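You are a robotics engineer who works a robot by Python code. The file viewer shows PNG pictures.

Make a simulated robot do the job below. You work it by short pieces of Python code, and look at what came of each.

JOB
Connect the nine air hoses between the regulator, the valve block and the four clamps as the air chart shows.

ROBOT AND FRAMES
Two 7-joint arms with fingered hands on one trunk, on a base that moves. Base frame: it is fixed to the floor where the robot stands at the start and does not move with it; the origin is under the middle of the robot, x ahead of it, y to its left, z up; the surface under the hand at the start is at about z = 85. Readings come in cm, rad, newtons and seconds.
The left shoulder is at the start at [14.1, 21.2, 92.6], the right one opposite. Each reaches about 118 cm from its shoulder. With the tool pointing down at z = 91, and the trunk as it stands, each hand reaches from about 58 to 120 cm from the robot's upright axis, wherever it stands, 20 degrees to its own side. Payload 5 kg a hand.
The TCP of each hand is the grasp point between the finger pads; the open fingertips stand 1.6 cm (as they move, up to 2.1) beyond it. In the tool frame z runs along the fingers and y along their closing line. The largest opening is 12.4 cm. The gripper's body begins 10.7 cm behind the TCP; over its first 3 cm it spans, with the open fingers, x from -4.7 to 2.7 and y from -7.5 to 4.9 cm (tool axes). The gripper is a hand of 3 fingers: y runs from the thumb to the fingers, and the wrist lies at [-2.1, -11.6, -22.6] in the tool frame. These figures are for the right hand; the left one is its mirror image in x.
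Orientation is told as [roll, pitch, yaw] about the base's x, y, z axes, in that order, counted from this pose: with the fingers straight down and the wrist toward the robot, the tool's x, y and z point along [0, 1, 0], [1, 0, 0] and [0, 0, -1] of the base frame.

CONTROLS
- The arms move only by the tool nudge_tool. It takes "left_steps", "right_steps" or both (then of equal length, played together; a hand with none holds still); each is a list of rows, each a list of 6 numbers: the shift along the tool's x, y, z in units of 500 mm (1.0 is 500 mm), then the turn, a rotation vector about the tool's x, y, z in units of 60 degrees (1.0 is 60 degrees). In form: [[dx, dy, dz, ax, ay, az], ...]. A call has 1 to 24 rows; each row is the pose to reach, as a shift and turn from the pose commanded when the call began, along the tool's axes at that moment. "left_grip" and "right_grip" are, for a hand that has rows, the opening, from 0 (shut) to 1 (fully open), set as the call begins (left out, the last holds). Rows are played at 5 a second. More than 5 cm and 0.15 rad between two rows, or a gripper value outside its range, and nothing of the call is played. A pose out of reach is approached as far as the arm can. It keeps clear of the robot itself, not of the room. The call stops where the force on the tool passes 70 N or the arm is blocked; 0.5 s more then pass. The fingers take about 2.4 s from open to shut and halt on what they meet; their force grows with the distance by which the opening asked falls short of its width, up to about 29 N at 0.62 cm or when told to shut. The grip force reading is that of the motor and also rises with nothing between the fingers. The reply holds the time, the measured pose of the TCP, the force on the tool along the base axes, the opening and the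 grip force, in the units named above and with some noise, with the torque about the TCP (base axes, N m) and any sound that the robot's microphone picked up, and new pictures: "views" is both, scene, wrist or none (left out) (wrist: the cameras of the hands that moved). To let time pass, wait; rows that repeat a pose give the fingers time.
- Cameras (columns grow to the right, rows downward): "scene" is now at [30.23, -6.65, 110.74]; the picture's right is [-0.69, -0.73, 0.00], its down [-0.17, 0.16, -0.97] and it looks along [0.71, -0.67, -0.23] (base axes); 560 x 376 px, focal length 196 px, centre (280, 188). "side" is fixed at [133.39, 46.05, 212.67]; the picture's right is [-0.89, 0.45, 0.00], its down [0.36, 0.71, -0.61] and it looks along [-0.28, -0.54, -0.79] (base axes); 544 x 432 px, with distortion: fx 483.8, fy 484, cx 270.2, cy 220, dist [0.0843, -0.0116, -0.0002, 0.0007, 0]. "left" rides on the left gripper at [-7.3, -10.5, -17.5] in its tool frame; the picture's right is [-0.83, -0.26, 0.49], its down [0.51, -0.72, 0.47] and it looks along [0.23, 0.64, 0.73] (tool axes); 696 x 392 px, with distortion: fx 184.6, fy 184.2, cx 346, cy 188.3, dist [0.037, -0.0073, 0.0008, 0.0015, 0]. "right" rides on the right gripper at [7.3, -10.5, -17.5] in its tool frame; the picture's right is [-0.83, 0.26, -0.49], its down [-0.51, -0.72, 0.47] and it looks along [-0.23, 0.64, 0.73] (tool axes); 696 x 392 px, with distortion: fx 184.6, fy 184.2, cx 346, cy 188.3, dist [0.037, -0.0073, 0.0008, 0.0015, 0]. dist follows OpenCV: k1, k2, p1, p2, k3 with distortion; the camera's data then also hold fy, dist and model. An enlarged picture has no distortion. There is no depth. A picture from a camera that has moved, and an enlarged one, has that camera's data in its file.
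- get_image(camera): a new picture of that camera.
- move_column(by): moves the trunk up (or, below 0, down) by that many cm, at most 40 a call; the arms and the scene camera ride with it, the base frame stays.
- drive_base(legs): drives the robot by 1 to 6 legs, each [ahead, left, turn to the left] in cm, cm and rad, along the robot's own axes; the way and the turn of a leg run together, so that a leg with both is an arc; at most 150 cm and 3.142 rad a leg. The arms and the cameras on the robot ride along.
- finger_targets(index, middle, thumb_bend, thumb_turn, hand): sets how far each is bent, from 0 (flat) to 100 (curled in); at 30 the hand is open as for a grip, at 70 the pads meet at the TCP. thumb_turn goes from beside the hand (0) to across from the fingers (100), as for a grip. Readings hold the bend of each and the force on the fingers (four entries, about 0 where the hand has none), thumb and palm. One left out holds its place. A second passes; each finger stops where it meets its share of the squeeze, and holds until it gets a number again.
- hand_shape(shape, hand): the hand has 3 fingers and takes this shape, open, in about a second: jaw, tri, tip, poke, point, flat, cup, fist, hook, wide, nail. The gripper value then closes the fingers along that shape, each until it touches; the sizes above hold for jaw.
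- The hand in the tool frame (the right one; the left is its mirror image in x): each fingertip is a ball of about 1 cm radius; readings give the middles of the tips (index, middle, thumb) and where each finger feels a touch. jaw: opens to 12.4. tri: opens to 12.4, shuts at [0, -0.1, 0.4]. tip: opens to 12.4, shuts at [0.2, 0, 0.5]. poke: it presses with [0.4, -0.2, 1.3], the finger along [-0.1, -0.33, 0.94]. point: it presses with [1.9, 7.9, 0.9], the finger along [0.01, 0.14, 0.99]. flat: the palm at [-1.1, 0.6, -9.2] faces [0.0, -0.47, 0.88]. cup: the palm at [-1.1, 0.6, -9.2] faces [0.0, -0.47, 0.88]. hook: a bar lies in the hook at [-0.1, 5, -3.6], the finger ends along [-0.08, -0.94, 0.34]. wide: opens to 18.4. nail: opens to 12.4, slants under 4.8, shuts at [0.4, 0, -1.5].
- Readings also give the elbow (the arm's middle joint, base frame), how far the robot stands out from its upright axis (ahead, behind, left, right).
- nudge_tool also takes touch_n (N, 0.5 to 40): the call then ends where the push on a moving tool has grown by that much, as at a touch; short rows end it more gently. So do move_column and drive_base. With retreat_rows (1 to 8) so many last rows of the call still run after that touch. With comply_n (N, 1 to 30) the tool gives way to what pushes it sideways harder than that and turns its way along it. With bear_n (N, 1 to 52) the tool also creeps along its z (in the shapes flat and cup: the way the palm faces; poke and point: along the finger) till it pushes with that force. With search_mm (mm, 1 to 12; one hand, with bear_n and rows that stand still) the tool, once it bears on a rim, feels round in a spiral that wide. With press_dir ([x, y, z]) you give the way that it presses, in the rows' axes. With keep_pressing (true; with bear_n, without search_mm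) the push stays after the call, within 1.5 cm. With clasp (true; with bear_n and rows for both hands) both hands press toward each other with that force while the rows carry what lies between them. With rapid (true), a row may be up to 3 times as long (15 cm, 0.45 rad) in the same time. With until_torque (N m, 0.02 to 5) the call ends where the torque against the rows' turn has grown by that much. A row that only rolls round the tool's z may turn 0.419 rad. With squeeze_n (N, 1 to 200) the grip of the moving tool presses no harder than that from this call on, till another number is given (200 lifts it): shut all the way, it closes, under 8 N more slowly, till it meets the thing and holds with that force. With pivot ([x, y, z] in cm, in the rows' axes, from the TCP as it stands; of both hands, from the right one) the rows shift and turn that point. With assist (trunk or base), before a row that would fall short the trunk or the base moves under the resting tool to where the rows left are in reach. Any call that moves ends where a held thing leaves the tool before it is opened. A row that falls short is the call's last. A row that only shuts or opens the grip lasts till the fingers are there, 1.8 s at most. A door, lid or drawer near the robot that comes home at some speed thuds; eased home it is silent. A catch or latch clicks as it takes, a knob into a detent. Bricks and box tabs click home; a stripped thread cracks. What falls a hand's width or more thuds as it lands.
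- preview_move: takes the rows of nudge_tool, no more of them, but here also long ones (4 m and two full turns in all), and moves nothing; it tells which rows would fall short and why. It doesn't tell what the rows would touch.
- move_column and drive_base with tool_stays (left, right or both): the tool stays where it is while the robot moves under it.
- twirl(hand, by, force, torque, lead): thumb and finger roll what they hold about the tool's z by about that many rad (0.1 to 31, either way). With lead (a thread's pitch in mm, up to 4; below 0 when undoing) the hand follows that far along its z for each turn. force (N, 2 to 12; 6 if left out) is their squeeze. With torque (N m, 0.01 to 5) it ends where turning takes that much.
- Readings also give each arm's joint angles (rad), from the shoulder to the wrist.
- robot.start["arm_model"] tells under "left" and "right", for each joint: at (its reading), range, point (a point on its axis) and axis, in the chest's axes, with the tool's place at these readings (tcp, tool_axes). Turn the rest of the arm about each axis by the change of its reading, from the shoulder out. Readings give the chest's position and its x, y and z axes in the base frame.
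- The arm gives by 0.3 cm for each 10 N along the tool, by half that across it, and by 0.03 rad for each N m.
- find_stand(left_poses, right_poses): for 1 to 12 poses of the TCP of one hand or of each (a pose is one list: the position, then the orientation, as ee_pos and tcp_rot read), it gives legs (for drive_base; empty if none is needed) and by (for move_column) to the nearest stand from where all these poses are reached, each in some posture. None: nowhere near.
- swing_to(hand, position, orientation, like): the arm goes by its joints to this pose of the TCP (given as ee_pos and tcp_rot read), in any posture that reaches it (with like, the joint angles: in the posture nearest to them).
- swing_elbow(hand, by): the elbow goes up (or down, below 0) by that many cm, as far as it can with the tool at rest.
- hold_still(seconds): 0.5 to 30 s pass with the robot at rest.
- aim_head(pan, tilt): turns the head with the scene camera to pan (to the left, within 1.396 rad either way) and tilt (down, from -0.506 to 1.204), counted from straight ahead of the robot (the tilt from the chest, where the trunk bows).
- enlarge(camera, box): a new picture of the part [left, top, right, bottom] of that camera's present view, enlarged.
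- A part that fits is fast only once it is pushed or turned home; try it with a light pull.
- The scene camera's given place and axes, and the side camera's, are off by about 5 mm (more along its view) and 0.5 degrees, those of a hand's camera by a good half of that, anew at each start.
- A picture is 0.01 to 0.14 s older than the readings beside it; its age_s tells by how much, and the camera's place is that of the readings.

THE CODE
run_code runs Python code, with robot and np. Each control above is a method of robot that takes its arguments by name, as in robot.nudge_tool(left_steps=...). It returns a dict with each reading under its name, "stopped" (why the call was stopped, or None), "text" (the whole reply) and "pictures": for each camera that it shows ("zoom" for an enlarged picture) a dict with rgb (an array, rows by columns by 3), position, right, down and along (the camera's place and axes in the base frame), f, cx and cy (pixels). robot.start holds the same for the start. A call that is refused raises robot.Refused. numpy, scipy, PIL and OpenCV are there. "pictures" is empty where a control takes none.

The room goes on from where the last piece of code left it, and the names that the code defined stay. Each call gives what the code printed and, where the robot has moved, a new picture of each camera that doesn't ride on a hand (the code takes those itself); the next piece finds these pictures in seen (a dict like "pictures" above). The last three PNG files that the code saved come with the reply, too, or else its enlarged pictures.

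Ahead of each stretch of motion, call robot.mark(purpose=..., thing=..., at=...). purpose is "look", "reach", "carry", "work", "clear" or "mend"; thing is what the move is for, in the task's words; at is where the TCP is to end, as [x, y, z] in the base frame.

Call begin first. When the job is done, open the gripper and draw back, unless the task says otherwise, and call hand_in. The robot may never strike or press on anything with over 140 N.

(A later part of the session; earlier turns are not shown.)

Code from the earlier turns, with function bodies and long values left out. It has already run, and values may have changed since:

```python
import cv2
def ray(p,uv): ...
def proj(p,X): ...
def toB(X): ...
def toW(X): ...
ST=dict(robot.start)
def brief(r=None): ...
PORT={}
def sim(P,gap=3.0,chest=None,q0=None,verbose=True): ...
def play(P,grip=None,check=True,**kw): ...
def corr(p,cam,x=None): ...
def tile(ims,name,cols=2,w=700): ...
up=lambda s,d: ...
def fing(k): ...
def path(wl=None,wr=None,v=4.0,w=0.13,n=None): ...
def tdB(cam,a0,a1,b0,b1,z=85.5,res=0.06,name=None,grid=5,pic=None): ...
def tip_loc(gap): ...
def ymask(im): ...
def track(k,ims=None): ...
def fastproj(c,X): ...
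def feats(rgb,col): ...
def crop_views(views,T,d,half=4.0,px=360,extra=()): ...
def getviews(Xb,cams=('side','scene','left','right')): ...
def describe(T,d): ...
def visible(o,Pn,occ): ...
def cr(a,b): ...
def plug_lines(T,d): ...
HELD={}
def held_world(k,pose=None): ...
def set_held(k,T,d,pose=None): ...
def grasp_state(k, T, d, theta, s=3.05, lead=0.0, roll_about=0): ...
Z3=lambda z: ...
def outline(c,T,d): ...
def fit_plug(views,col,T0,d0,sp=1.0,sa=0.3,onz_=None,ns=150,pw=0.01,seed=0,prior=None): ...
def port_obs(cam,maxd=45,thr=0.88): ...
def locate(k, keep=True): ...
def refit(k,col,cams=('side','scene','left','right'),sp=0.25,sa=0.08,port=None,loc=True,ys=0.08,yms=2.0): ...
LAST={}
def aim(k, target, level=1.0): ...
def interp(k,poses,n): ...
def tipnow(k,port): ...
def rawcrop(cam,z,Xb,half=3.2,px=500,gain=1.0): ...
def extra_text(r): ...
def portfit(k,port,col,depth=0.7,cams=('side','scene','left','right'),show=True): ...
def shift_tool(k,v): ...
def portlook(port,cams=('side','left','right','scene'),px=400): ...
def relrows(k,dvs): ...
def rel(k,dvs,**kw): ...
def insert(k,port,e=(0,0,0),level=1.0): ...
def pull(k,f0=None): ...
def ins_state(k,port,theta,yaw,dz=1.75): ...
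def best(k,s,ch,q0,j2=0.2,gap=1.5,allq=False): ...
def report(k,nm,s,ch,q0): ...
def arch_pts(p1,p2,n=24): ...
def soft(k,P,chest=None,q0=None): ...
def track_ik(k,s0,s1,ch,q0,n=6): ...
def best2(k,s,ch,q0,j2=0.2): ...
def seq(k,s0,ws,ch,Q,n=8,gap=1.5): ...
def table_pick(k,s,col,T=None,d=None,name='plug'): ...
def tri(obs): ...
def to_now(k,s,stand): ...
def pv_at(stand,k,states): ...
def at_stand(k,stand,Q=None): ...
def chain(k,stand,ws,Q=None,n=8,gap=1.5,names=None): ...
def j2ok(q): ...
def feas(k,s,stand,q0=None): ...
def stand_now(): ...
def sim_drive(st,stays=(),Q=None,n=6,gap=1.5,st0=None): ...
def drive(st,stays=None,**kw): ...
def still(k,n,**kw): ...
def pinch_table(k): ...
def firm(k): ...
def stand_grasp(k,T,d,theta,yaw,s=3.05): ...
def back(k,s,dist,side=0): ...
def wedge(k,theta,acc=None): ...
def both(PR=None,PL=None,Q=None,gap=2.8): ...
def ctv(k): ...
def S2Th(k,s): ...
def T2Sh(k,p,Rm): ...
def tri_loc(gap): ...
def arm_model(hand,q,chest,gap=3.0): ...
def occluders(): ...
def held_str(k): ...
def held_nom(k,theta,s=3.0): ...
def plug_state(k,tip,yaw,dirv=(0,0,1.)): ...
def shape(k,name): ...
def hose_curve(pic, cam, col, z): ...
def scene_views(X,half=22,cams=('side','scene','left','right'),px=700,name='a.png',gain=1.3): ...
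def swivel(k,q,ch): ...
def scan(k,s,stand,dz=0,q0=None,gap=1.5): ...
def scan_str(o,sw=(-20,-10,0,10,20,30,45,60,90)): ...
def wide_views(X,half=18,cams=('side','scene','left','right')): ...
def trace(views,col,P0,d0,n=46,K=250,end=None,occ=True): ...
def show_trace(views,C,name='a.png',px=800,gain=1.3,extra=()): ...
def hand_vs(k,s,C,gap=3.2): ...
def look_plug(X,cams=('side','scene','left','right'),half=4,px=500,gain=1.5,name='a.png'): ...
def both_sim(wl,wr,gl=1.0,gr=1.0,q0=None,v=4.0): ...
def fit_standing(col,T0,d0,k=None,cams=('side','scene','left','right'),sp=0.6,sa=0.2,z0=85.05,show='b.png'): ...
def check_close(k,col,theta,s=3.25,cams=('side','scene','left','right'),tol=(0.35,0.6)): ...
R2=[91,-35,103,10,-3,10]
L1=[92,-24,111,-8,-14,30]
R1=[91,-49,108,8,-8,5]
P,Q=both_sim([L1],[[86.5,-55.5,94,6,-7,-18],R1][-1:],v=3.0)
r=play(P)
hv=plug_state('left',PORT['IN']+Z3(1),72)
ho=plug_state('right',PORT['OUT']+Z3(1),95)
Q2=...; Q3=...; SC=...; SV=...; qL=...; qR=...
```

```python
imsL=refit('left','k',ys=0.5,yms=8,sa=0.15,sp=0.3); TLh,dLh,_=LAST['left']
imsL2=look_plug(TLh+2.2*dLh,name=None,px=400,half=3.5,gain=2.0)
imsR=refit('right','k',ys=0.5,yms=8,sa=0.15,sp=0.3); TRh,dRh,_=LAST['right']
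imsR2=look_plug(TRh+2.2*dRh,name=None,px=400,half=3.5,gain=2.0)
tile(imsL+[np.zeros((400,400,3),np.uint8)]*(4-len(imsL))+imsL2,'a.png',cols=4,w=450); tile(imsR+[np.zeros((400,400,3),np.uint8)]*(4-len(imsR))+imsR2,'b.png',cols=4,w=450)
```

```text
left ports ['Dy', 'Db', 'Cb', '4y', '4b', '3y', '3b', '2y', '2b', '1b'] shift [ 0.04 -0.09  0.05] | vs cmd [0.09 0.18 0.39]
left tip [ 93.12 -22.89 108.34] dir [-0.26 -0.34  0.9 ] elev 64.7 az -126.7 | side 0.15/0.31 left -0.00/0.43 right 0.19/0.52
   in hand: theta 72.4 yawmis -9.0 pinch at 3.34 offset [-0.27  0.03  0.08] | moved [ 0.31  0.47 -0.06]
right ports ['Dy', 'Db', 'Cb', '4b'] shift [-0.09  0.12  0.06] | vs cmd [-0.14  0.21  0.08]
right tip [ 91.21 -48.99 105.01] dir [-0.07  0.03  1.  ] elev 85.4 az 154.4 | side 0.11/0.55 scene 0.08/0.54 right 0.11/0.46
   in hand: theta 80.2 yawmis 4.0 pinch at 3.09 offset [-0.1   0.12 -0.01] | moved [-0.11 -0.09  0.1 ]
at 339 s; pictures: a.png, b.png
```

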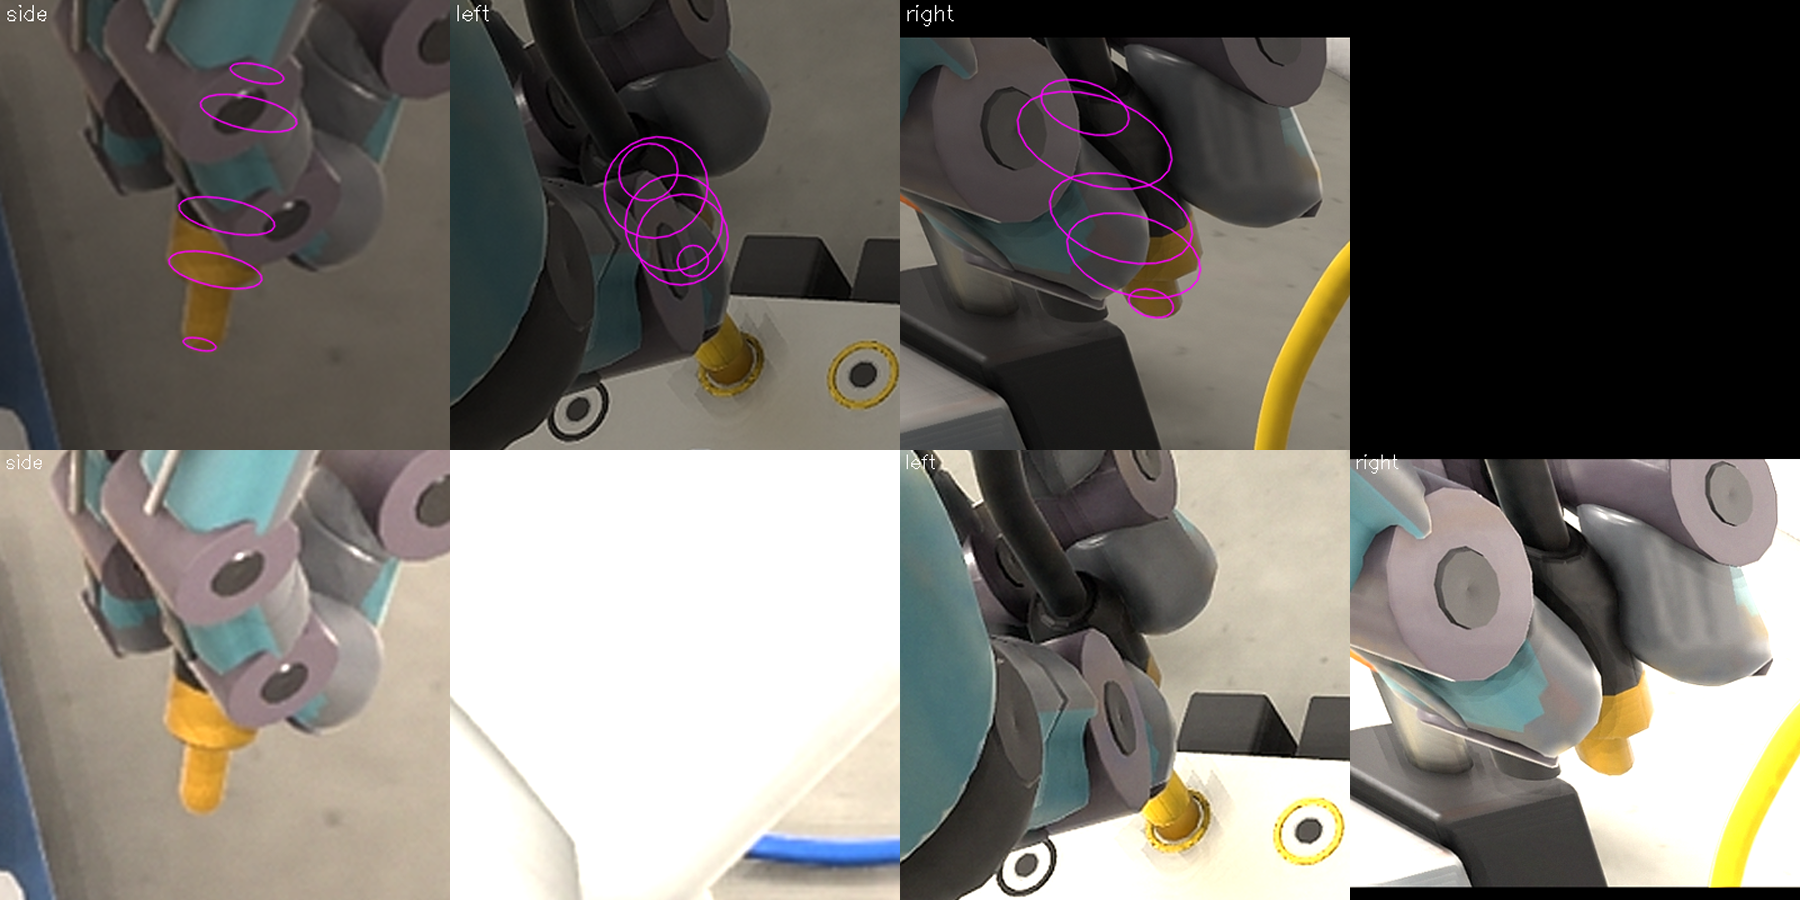

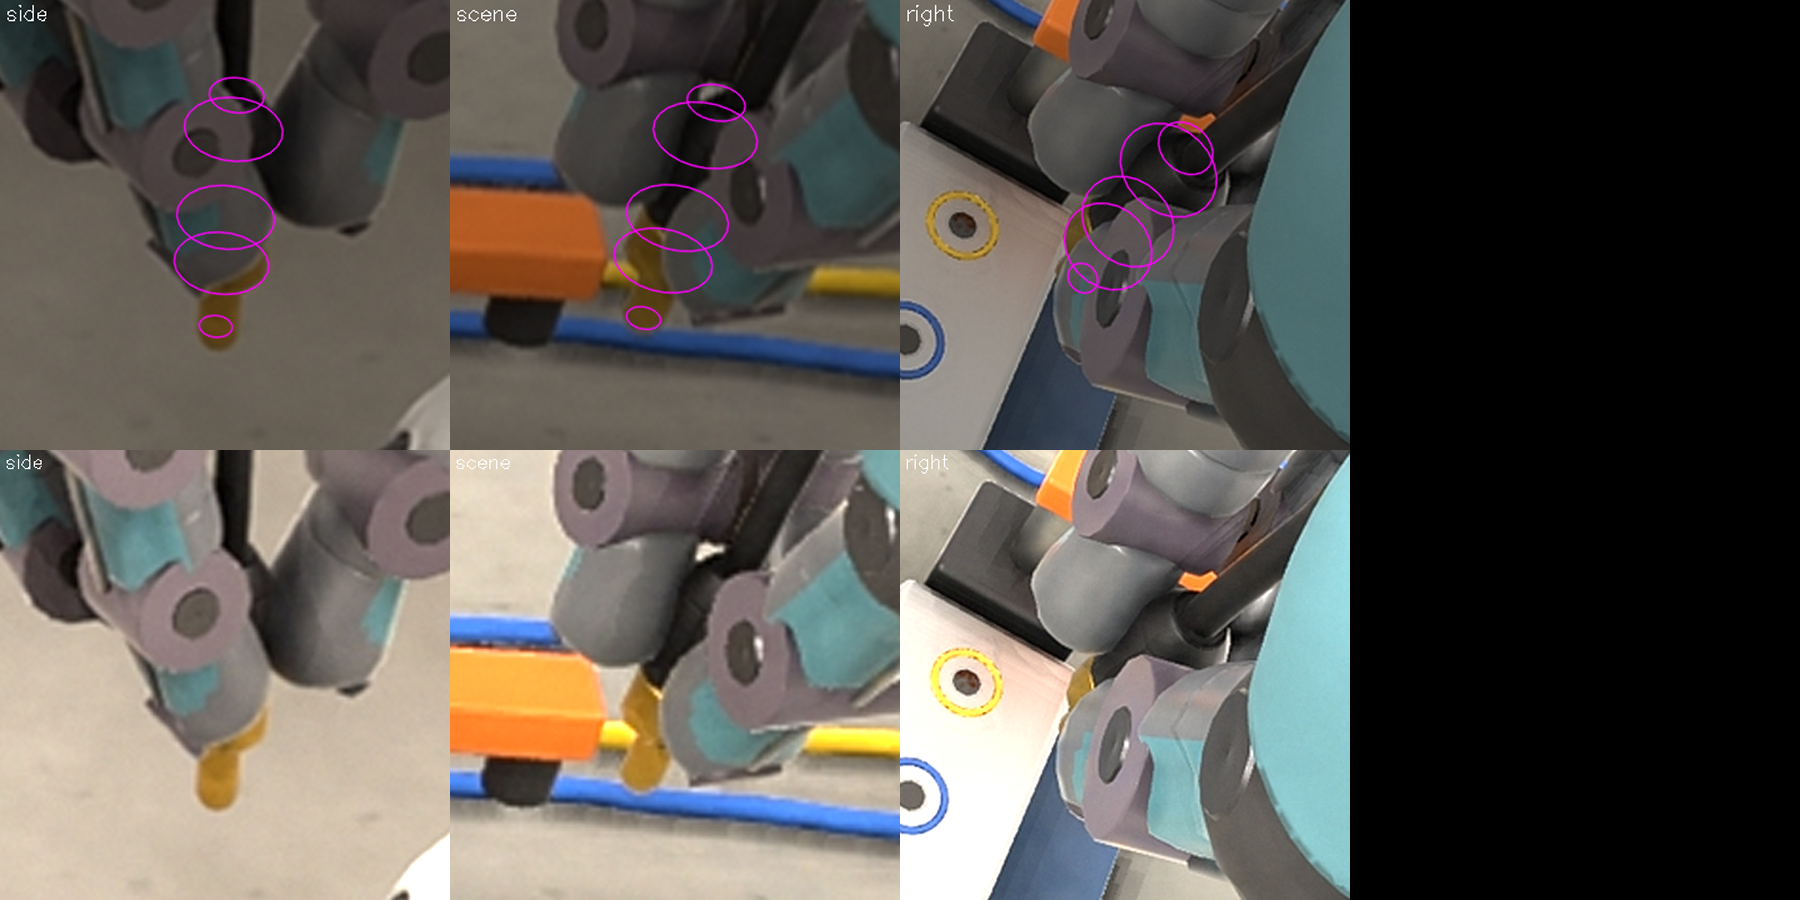

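```python
CK={}
def click_views(k,cams=('side','scene','left','right'),half=3.2,px=640,name='a.png',X=None,gamma=0.6):
    pose,dx=locate(k,keep=False); T0,d0=held_world(k,pose); X=T0+2.25*d0 if X is None else X; ims=[]; CK.clear(); CK['pose']=pose; CK['k']=k
    o='left' if k=='right' else 'right'; dxs={k:dx}
    if o in cams: dxs[o]=locate(o,keep=False)[1]
    for cam,z in getviews(X,cams):
        if cam in dxs: z['position']=z['position']+dxs[cam]
        c=corr(z,cam); uv=proj(c,toW(X))[0]; sc=px/(2*half*c['f']/((toW(X)-c['position'])@c['along'])); CK[cam]=(z,uv,sc,px)
        im=np.ascontiguousarray((255*(rawcrop(cam,z,X,half=half,px=px)/255.)**gamma).astype(np.uint8)); ov=im.copy()
        for t in range(0,px,80): cv2.line(ov,(t,0),(t,px),(0,255,0),1); cv2.line(ov,(0,t),(px,t),(0,255,0),1)
        im=cv2.addWeighted(im,0.75,ov,0.25,0); cv2.putText(im,cam,(4,16),0,0.55,(255,0,0),1); ims.append(im)
    tile(ims,name,cols=min(3,len(ims)),w=px); print([c for c in CK if c not in('pose','k')])
def click_fit(clicks,show='b.png',wp=1.0):
    # clicks: (cam, s along the plug, u, v) in crop pixels
    from scipy.optimize import least_squares
    k=CK['k']; pose=CK['pose']; T0,d0=held_world(k,pose); rays=[]
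    for cam,s,u,v in clicks:
        z,uv,sc,px=CK[cam]; o,vv=ray(corr(z,cam),uv+(np.array([u,v])-px/2)/sc); rays.append((toB(o),toB(vv),s,0.03 if cam==k else 0.06))
    def res(x):
        d=d0+x[3:]; d/=np.linalg.norm(d); r=[np.cross(T0+x[:3]+s*d-o,vv)/sg for o,vv,s,sg in rays]
        return np.r_[np.concatenate(r),wp*(x[:3]+3.2*(d-d0))/0.25,wp*x[3:]/0.15]
    x=least_squares(res,np.zeros(6)).x; d=d0+x[3:]; d/=np.linalg.norm(d); T=T0+x[:3]; set_held(k,T,d,pose); LAST[k]=(T,d,pose)
    print(k,describe(T,d),'|',held_str(k),'| miss',[round(float(np.linalg.norm(np.cross(T+s*d-o,vv))),2) for o,vv,s,sg in rays])
    if show: tile(crop_views([(c,CK[c][0]) for c in CK if c not in('pose','k')],T,d,half=3.2,px=500),show,cols=3,w=500)
click_views('left',cams=('side','left','right'))
```

```text
left ports ['Dy', 'Db', 'Cb', '4y', '4b', '3y', '3b', '2y', '2b', '1b'] shift [ 0.04 -0.09  0.05] | vs cmd [0.09 0.18 0.39]
right ports ['Dy', 'Db', 'Cb', '4b'] shift [-0.09  0.12  0.06] | vs cmd [-0.14  0.21  0.08]
['side', 'left', 'right']
at 339 s; pictures: a.png
```

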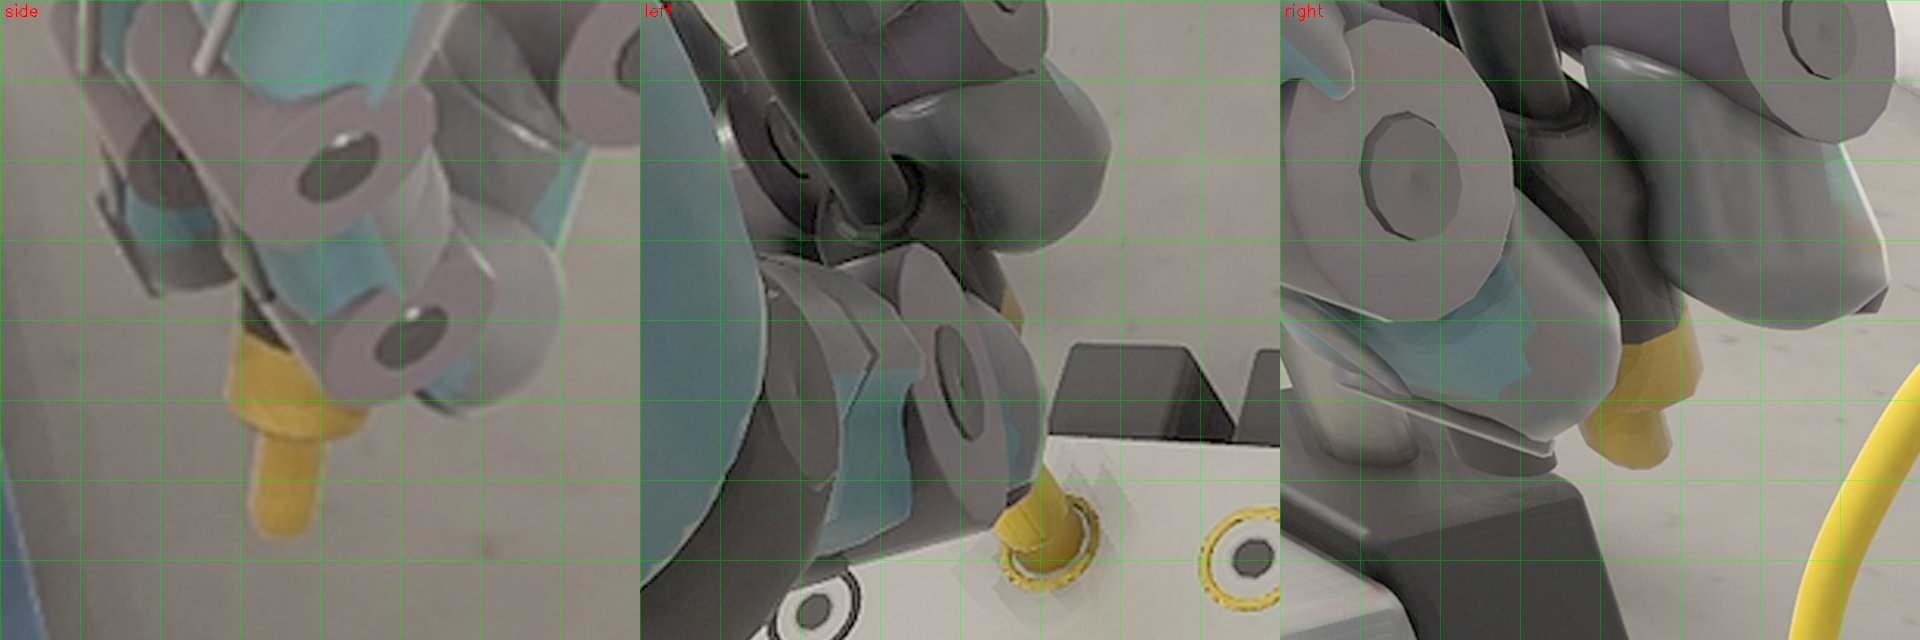

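```python
click_fit([('side',0.3,281,509),('right',0.3,356,438),('left',4.5,232,197),('right',4.5,265,106)])
click_views('right',cams=('side','scene','right'))
```

```text
left tip [ 93.12 -22.85 108.28] dir [-0.16 -0.22  0.96] elev 73.9 az -126.3 | in hand: theta 75.8 yawmis -0.4 pinch at 3.37 offset [-0.06  0.53  0.01] | miss [0.01, 0.01, 0.03, 0.1]
right ports ['Dy', 'Db', 'Cb', '4b'] shift [-0.09  0.12  0.06] | vs cmd [-0.14  0.21  0.08]
['side', 'scene', 'right']
at 339 s; pictures: b.png, a.png
```

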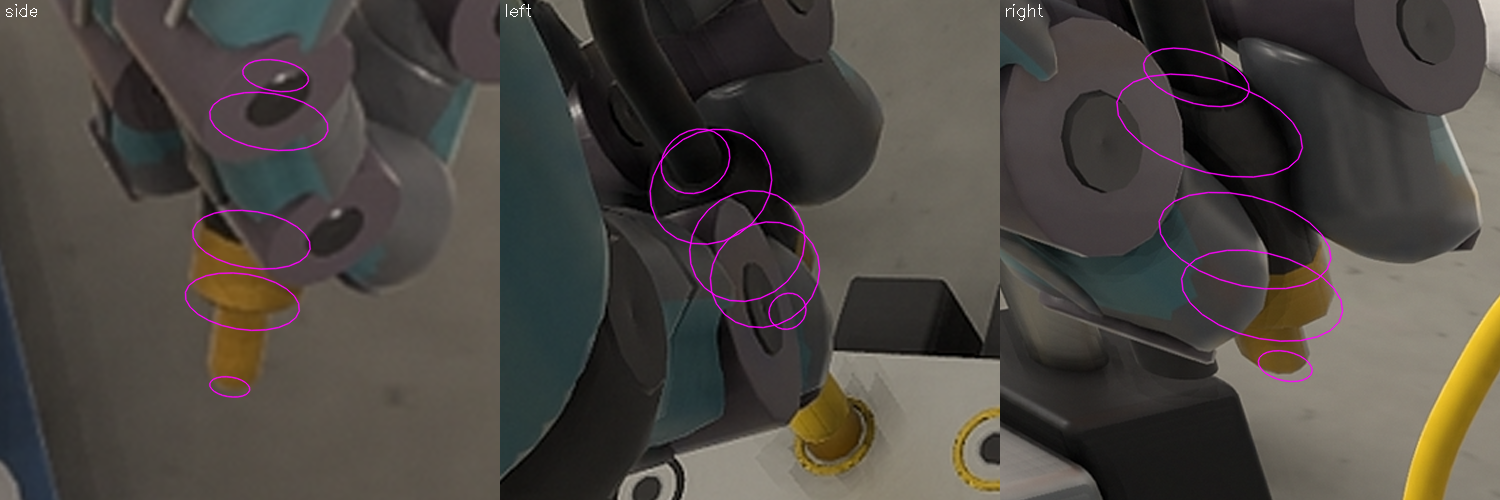

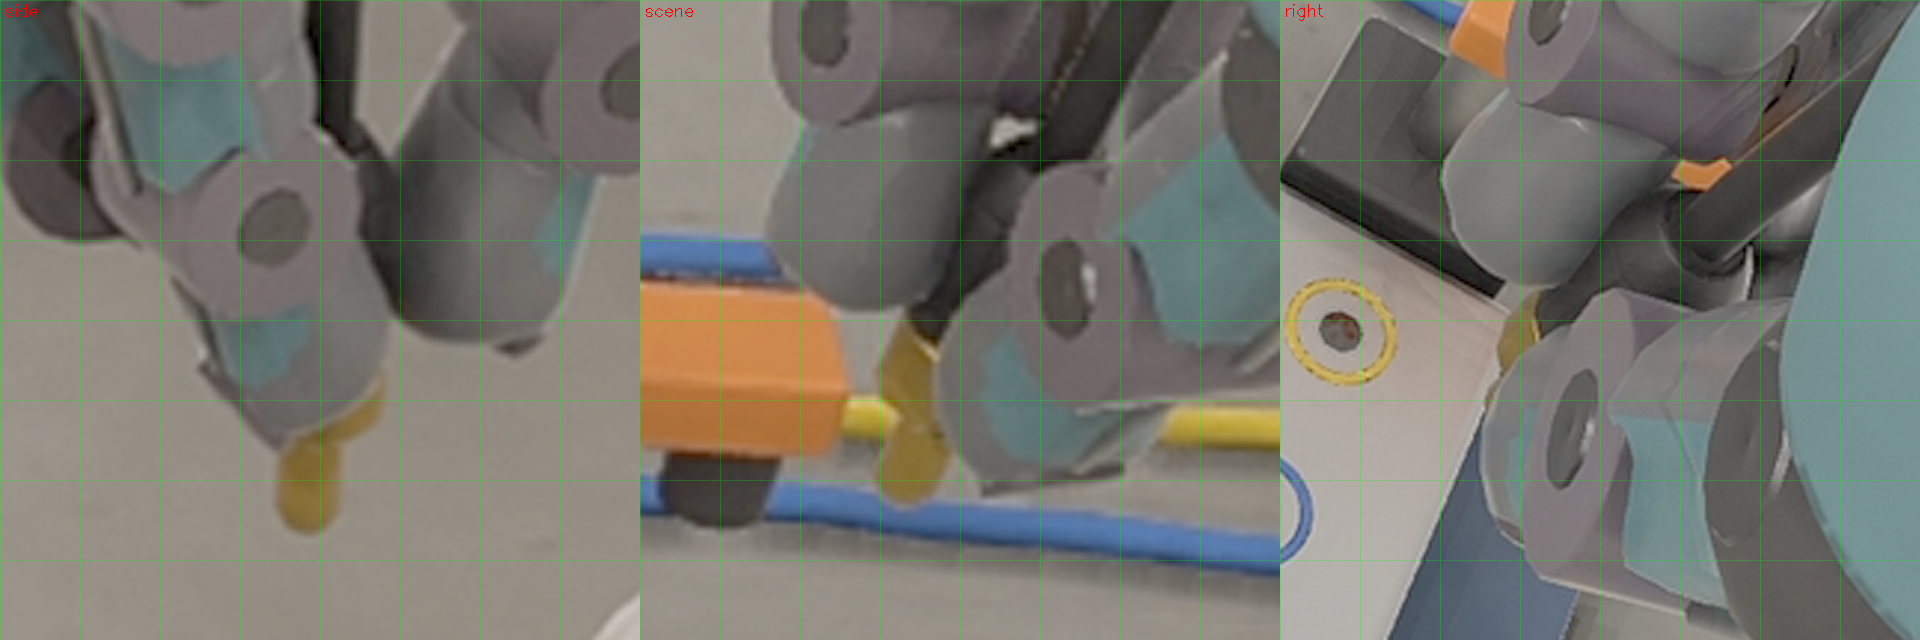

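```python
click_fit([('side',0.3,307,502),('scene',0.3,269,475),('right',4.5,427,232)],show=None)
SV=(18,-54,19)
robot.mark(purpose='carry',thing='black hose',at=ST['left_ee_pos'])
r=drive(SV,stays='both')
for k in('left','right'): fing(k); print(ST[k+'_finger forces'],ST[k+'_fingertips'])
```

```text
right tip [ 91.22 -48.94 104.78] dir [-0.05 -0.05  1.  ] elev 86.2 az -136.3 | in hand: theta 84.9 yawmis 5.0 pinch at 3.30 offset [-0.31  0.17 -0.01] | miss [0.08, 0.06, 0.0]
t 345.4 stopped None base [0.9, -56.91, 0.036] chest [2.87, -56.78, 134.6] bow 15.3
  left tcpB [ 91.69 -23.66 111.66] F [-0.1, -0.9, -0.5] gap 0.0 grip 19.5 elbowB [ 43.59  -9.34 104.3 ] q [ 1.07  0.3  -0.63  1.86  0.16 -1.63  0.88]
  right tcpB [ 90.51 -48.68 108.41] F [0.9, -0.4, 0.0] gap 0.09 grip 10.3 elbowB [ 55.2  -74.22  94.57] q [ 0.76  0.23 -0.17  2.11  0.11 -1.78  0.51]
stand [ 17.56 -54.14  19.12]
left S [ 92.03 -23.53 111.32  -8.14 -13.92  30.18] gap 0.0 grip 19.5 tips [-1.33, 1.07, 0.56] [0.09, -1.01, 0.28] ff 13.2 20.5 touch [[-0.92, 0.77, 0.4], None, [0.25, -0.32, 0.31]] F [-0.1, -0.9, -0.5]
[13.2, 0.0, 0.0, 0.0, 20.5, 0.0] [[-1.33, 1.07, 0.56], [1.26, -0.09, 0.29], [0.09, -1.01, 0.28]]
right S [ 90.83 -48.59 108.04   7.96  -7.96   5.2 ] gap 0.09 grip 10.3 tips [1.34, 0.83, 0.62] [-0.01, -1.29, 0.3] ff 7.7 8.8 touch [[0.77, 0.53, 0.48], [-0.73, 0.43, 0.64], [-0.01, -0.53, 0.36]] F [0.9, -0.4, 0.0]
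[7.7, 7.5, 0.0, 0.0, 8.8, 0.0] [[1.34, 0.83, 0.62], [-1.31, 0.82, 0.39], [-0.01, -1.29, 0.3]]
at 345 s; pictures: scene, side
```

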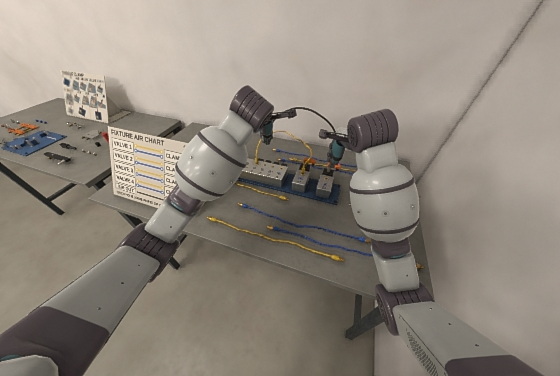

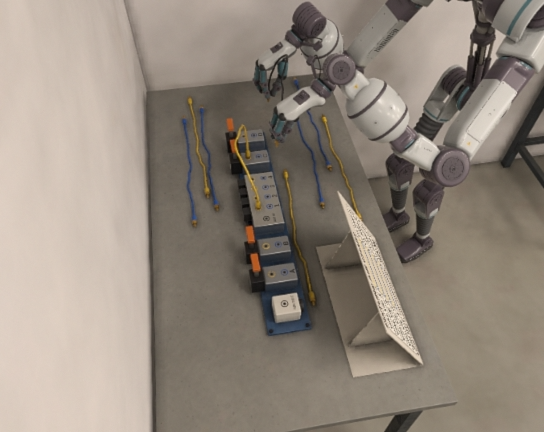

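```python
hv=plug_state('left',PORT['IN']+Z3(1.0),68); print(hv)
P,Q=both_sim([up(hv,8)+np.array([-2,0,0,0,0,-8]),hv],[[91.5,-40,108,9,-6,8],[92,-37,107,10,-4,10]],v=3.0)
robot.mark(purpose='carry',thing='black hose to AIR IN',at=P['left'][-1][0].tolist())
r=play(P); print(extra_text(r)); brief()
for k in('left','right'): fing(k); print(ST[k+'_finger forces'],ST[k+'_fingertips'])
scene_views([96,-22,106],half=22,name='b.png',px=800)
click_views('left',X=PORT['IN']+Z3(2.6))
```

```text
[ 98.36  -9.49  95.51 -14.19   0.44  68.  ]
 sim left N 11 | near 2.5 ttip plug1y 10 | chart 8.6 fa14 9 | ikerr 0.00 lim 0.33 q [ 1.05  0.21 -0.51  1.36 -0.02 -1.57  1.29] elbow [ 45.15 -13.43 102.91]
 sim right N 11 | near 3.0 el2 table 0 | chart 36.1 cam 10 | ikerr 0.00 lim 0.22 q [ 0.87  0.1  -0.28  1.92  0.09 -1.75  0.53] elbow [ 57.56 -66.7   96.63]
 arms apart 7.1 cam cam 0
  arches left 2.7 tdist 1y-Cy 10
  arches right 5.6 PIP 1y-Cy 10

t 348.1 stopped None base [0.9, -56.91, 0.036] chest [2.89, -56.77, 134.58] bow 15.3
  left tcpB [98.15 -9.81 96.06] F [0.2, 1.5, 0.6] gap 0.0 grip 27.8 elbowB [ 45.61 -13.83 102.95] q [ 1.05  0.2  -0.5   1.36 -0.03 -1.57  1.29]
  right tcpB [ 91.66 -37.21 107.4 ] F [0.0, -0.8, -0.8] gap 0.09 grip 10.7 elbowB [ 60.75 -72.35  98.77] q [ 0.92  0.25 -0.4   1.92  0.22 -1.72  0.7 ]
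left S [ 98.34  -9.6   95.65 -14.09   0.63  68.23] gap 0.0 grip 27.8 tips [-1.26, 0.19, 0.41] [-0.16, -0.16, 0.12] ff 0.1 0.1 touch [None, [0.49, 1.36, -0.71], None] F [0.2, 1.5, 0.6]
[0.1, 3.3, 0.0, 0.0, 0.1, 0.0] [[-1.26, 0.19, 0.41], [1.41, -0.35, 0.23], [-0.16, -0.16, 0.12]]
right S [ 91.94 -37.08 107.01  10.08  -4.13   9.84] gap 0.09 grip 10.7 tips [1.28, 0.95, 0.62] [-0.01, -1.29, 0.3] ff 10.2 9.6 touch [[0.77, 0.5, 0.54], [-0.65, 0.51, 0.64], [-0.01, -0.38, 0.39]] F [0.0, -0.8, -0.8]
[10.2, 10.8, 0.0, 0.0, 9.6, 0.0] [[1.28, 0.95, 0.62], [-1.32, 0.8, 0.47], [-0.01, -1.29, 0.3]]
left ports ['4y', '3y', '3b', '2y', '2b', '1b'] shift [ 0.09  0.19 -0.04] | vs cmd [ 0.12 -0.18  0.02]
right ports ['Db', 'Cb', '4y', '4b', '3y', '3b', '2y', '2b', '1b'] shift [0.01 0.24 0.  ] | vs cmd [-0.11  0.12  0.1 ]
['side', 'scene', 'left', 'right']
at 348 s; pictures: scene, side, b.png, a.png
```

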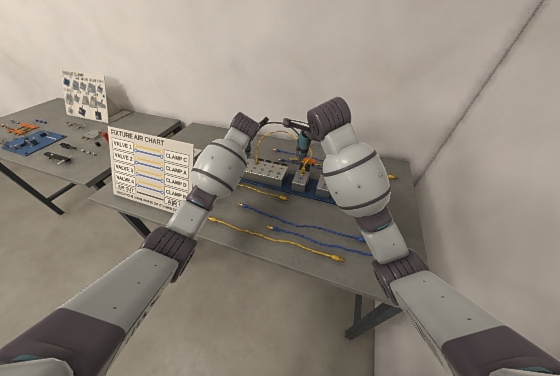

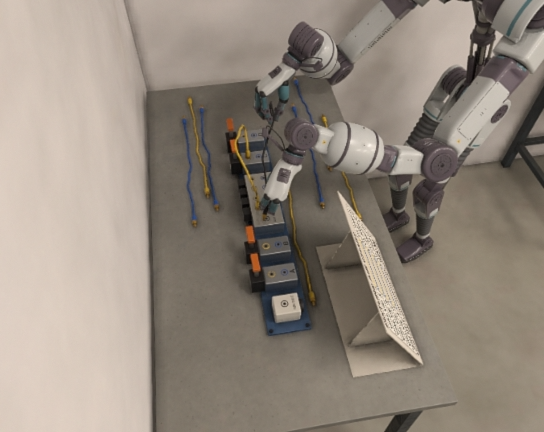

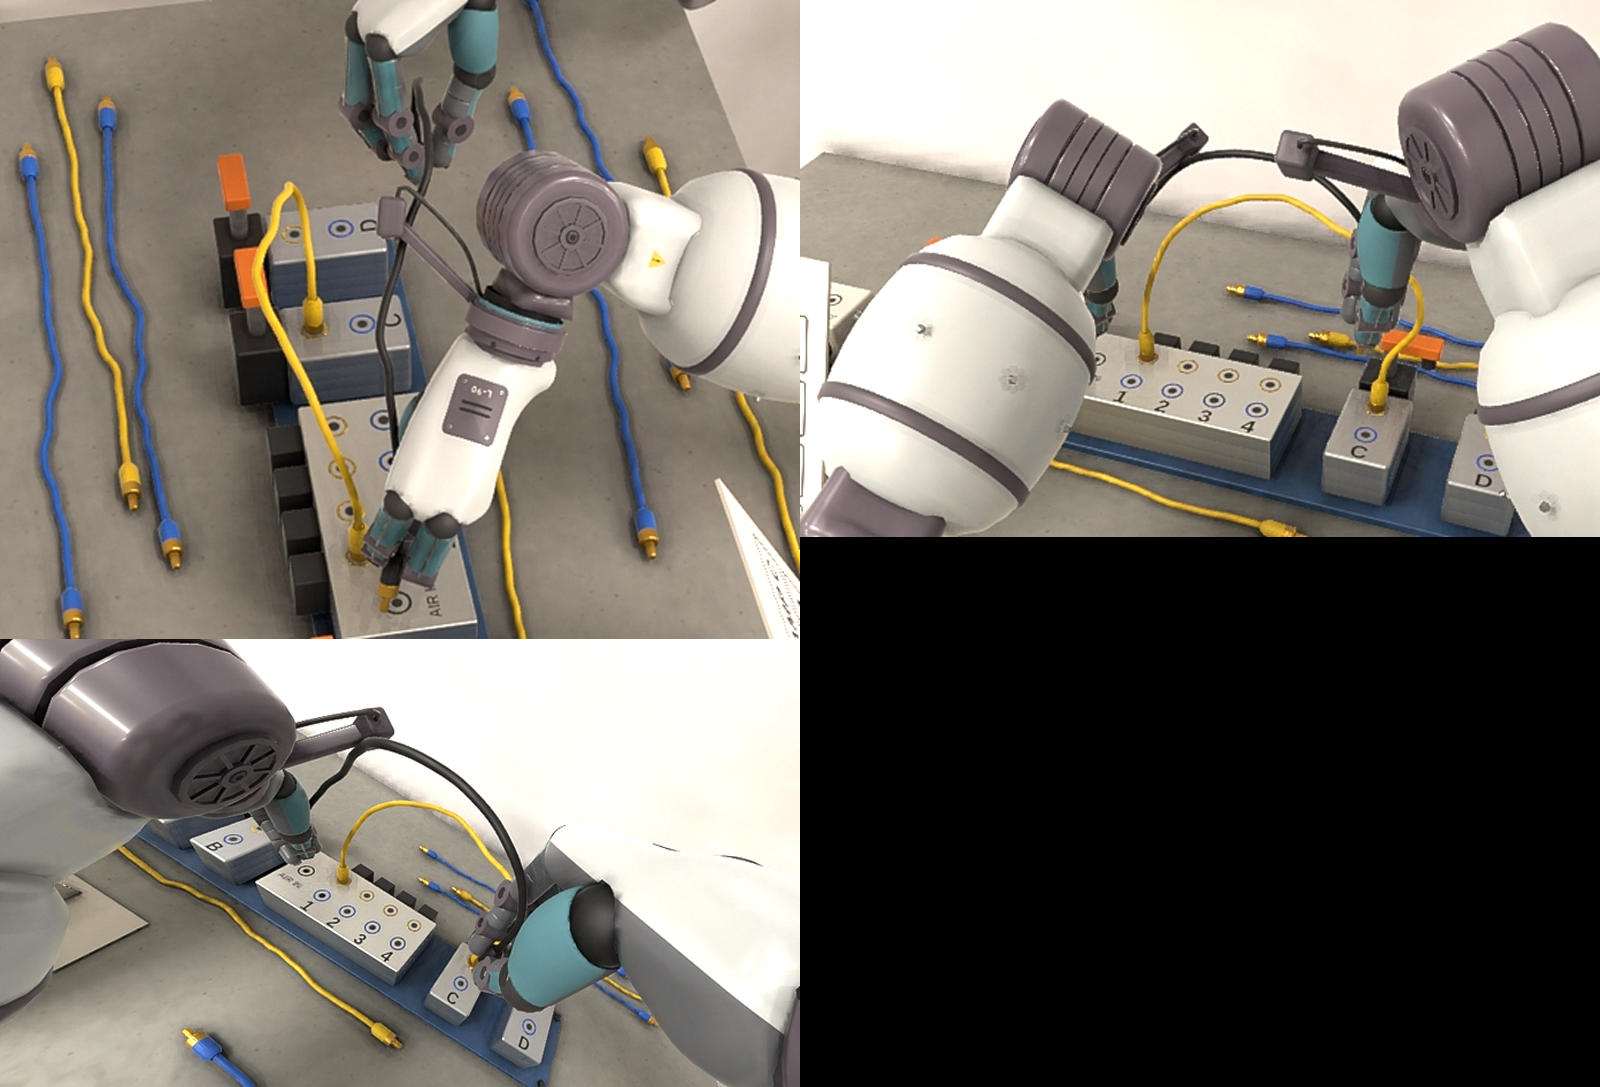

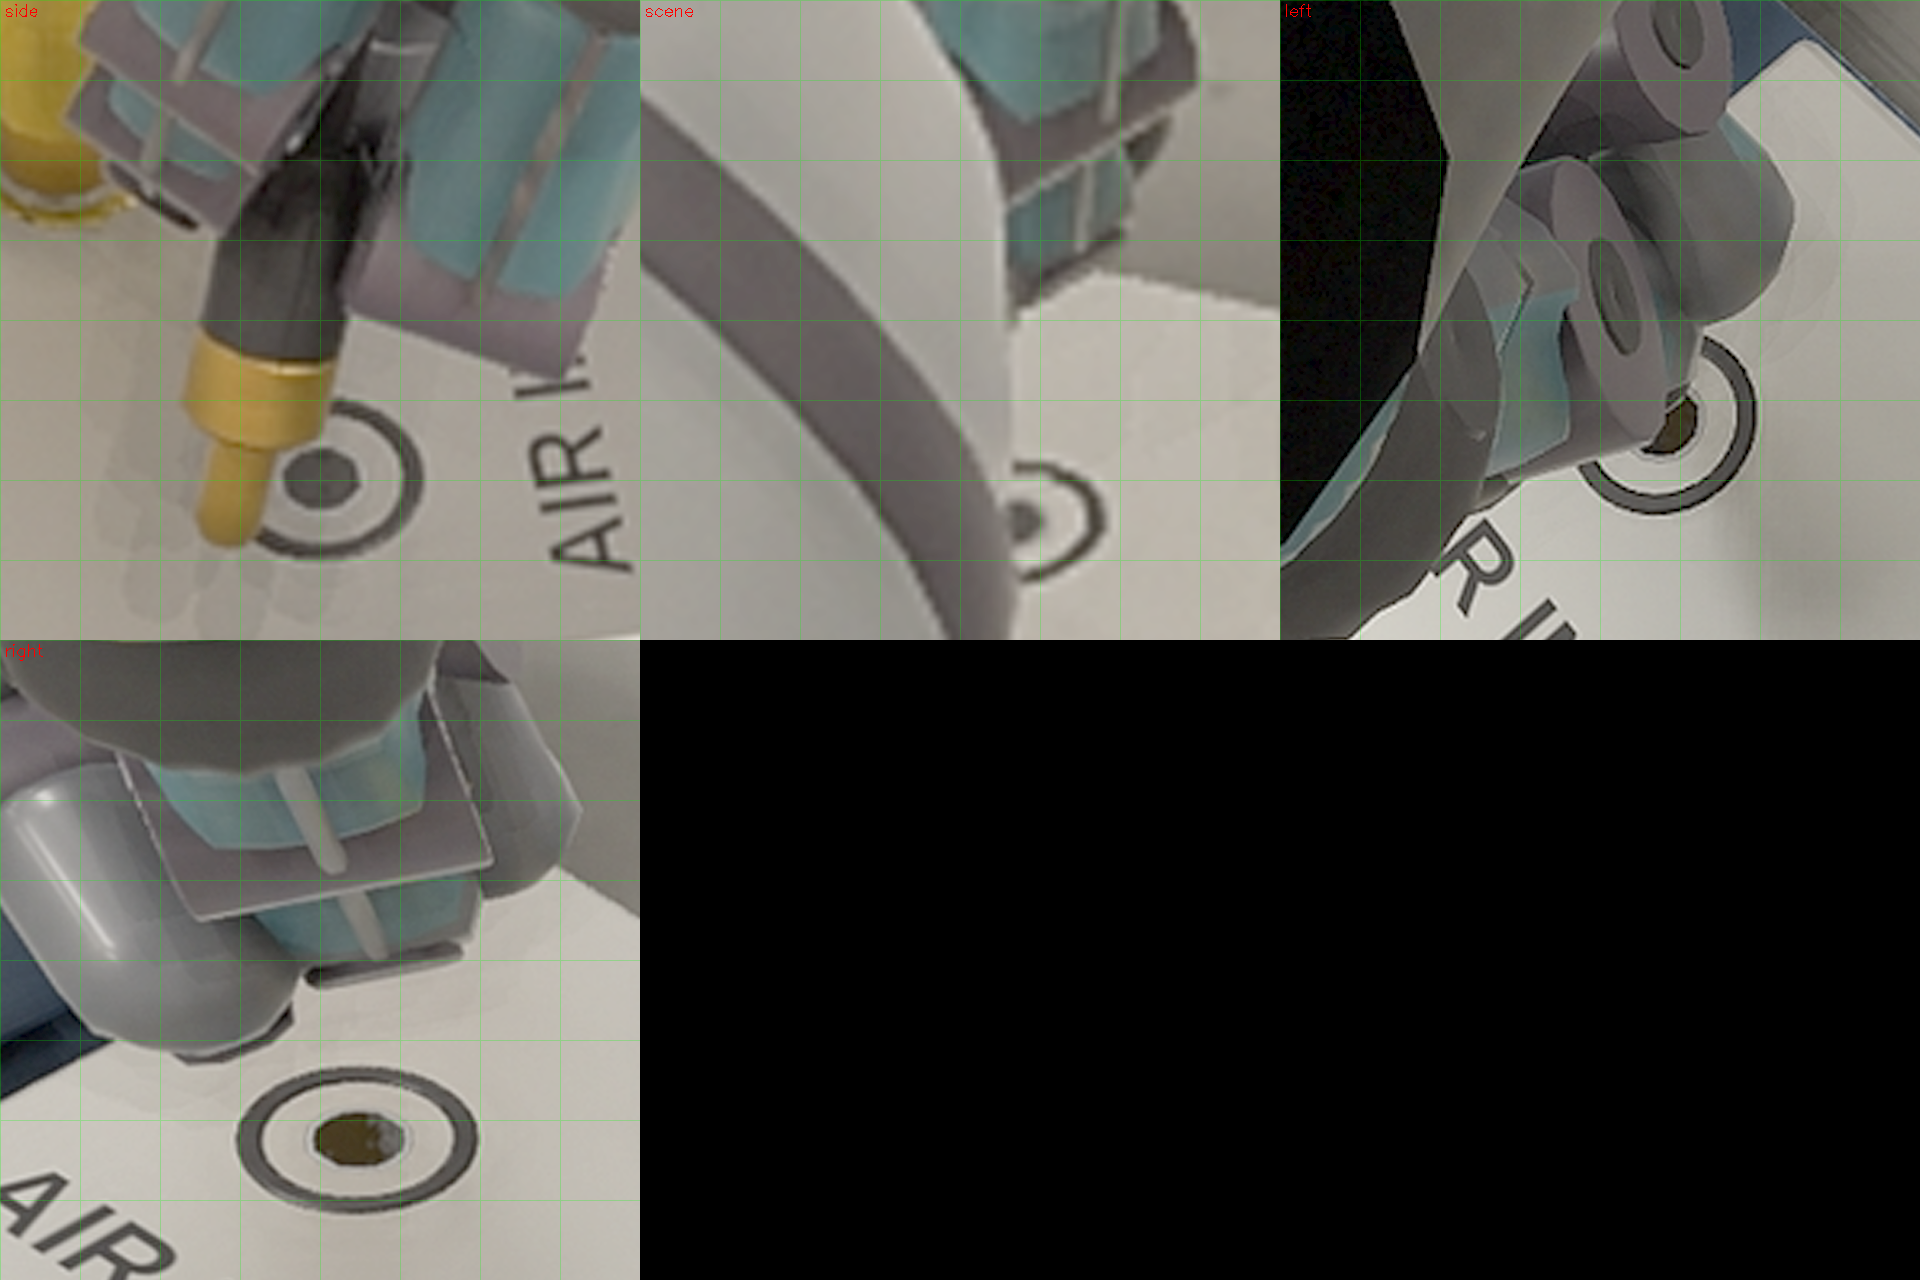

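```python
pose=CK['pose']; p,Rm=pose
z=CK['side'][0]
tch=toB(p+Rm@np.array([0.49,1.36,-0.71])); print('touch',tch,'port',PORT['IN'])
def cray(cam,u,v):
    z,uv,sc,px=CK[cam]; o,vv=ray(corr(z,cam),uv+(np.array([u,v])-px/2)/sc); return toB(o),toB(vv)
o1,v1=cray('side',230,513); o2,v2=cray('side',330,160); o3,v3=cray('side',320,479)
print('port by side',o3+v3*(91.13-o3[2])/v3[2])
for zz in (91.5,92,92.5,93,93.5):
    A=o1+v1*(zz-o1[2])/v1[2]
    ts=np.linspace(100,160,6001); Bq=o2+ts[:,None]*v2; e=np.abs(np.linalg.norm(Bq-A,axis=1)-4.2); e[Bq[:,2]<zz+2.5]=9; Bp=Bq[np.argmin(e)]
    d=(Bp-A)/np.linalg.norm(Bp-A); T=A-0.3*d; s=(tch-T)@d
    print(zz,'tip',T,'d',d,'rear in tool',Rm.T@(toW(Bp)-p),'touch s %.2f r %.2f'%(s,np.linalg.norm(tch-T-s*d)))
ims=look_plug(PORT['IN']+np.array([0.3,1,3]),cams=('side','right','left'),half=5,px=640,gain=1.5)
```

```text
touch [98.2  -8.38 96.5 ] port [98.62 -9.03 91.13]
port by side [98.63 -9.04 91.13]
91.5 tip [99.74 -8.4  91.23] d [-0.3  -0.31  0.9 ] rear in tool [0.12 0.11 0.65] touch s 5.20 r 1.75
92 tip [99.8  -8.01 91.73] d [-0.3  -0.31  0.9 ] rear in tool [0.08 0.51 0.13] touch s 4.90 r 1.19
92.5 tip [99.85 -7.63 92.23] d [-0.3  -0.3   0.91] rear in tool [ 0.04  0.92 -0.4 ] touch s 4.59 r 0.70
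93 tip [99.91 -7.25 92.73] d [-0.3  -0.29  0.91] rear in tool [ 0.    1.32 -0.92] touch s 4.26 r 0.48
93.5 tip [99.97 -6.87 93.23] d [-0.3  -0.29  0.91] rear in tool [-0.04  1.72 -1.44] touch s 3.94 r 0.79
at 348 s; pictures: a.png
```

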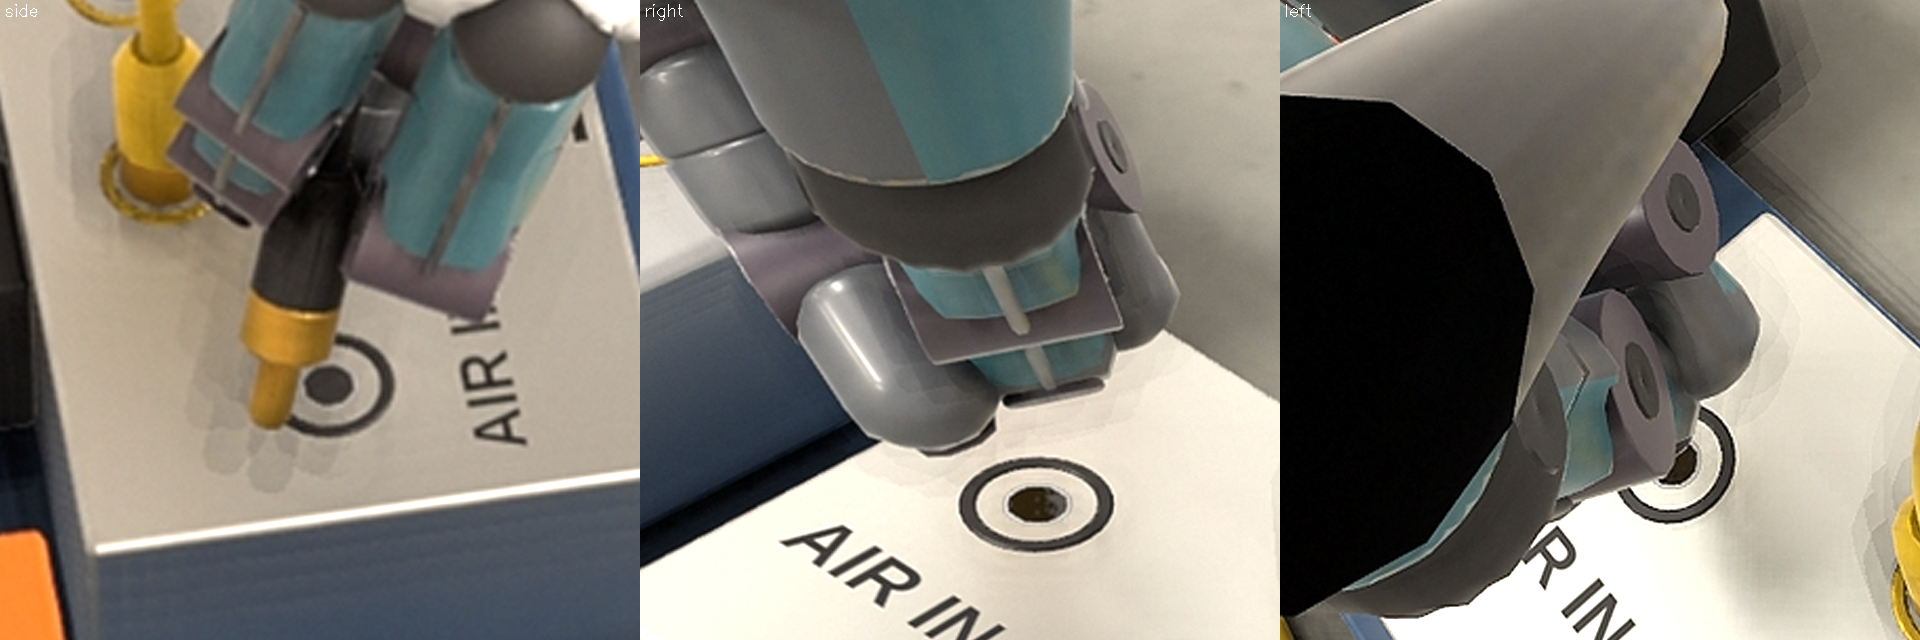

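```python
v=getviews(PORT['IN']+np.array([0.8,1.3,3.5]),('side',))
occ_save=occluders
def occluders(): return np.array([[0,0,0.]]),np.array([0.1])
res=[]
for d0 in ([-0.3,-0.29,0.91],[-0.3,-0.42,0.85],[-0.3,-0.15,0.94]):
    def prior(T,d):
        s=(tch-T)@d; return ((np.linalg.norm(tch-T-s*d)-0.6)/0.1)**2+((s-4.15)/0.25)**2
    T,d,sc=fit_plug(v,'k',[99.92,-7.2,92.8],d0,sp=0.3,sa=0.15,prior=prior); print(describe(T,d),sc); res.append((T,d))
occluders=occ_save
T,d=res[0]; tile([crop_views(v,*r_,half=3.0,px=600)[0] for r_ in res],'a.png',cols=3,w=600)
set_held('left',T,d,pose); print(HELD['left'])
for yaw in (50,68,85):
    hv=plug_state('left',PORT['IN']+Z3(1.0),yaw); print(np.round(hv,1)); P=path(wl=[hv,up(hv,-2.3)],v=2); sim(P,gap=0.2); soft('left',P)
```

```text
tip [99.9  -7.2  92.88] dir [-0.28 -0.32  0.9 ] elev 64.8 az -130.5 side 0.33/0.85
tip [99.91 -7.22 92.82] dir [-0.3  -0.38  0.88] elev 61.1 az -128.3 side 0.34/0.85
tip [99.91 -7.19 92.9 ] dir [-0.27 -0.27  0.92] elev 67.4 az -134.6 side 0.30/0.85
(array([0.25, 3.12, 3.06]), array([-0.09, -0.41, -0.91]))
[ 97.7 -10.2  95.7  -5.4  24.2  50. ]
 sim left N 10 | near 0.8 mtip valve 9 | chart 2.0 fa14 9 | ikerr 0.00 lim 0.32 q [ 1.22  0.17 -0.43  1.    0.35 -1.65  0.83] elbow [ 50.39 -13.11 109.36]
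 arms apart 12.9 cam prox 0
  arches left 2.6 tip 1y-Cy 7
[ 98.1 -10.4  95.7  -5.4  24.2  68. ]
 sim left N 8 | near 0.8 mtip valve 7 | chart 3.6 fa14 6 | ikerr 0.00 lim 0.26 q [ 1.2   0.13 -0.37  1.02  0.23 -1.71  1.12] elbow [ 50.73 -14.93 108.49]
 arms apart 13.1 wr1 thenar 0
  arches left 2.3 ttip 1y-Cy 4
[ 98.5 -10.5  95.7  -5.4  24.2  85. ]
 sim left N 9 | near 0.8 mtip valve 8 | chart 5.2 fa14 7 | ikerr 0.00 lim 0.20 q [ 1.2   0.08 -0.32  1.01  0.11 -1.77  1.38] elbow [ 51.43 -16.89 108.21]
 arms apart 12.7 wr1 thenar 0
  arches left 1.3 tIP 1y-Cy 7
at 348 s; pictures: a.png
```

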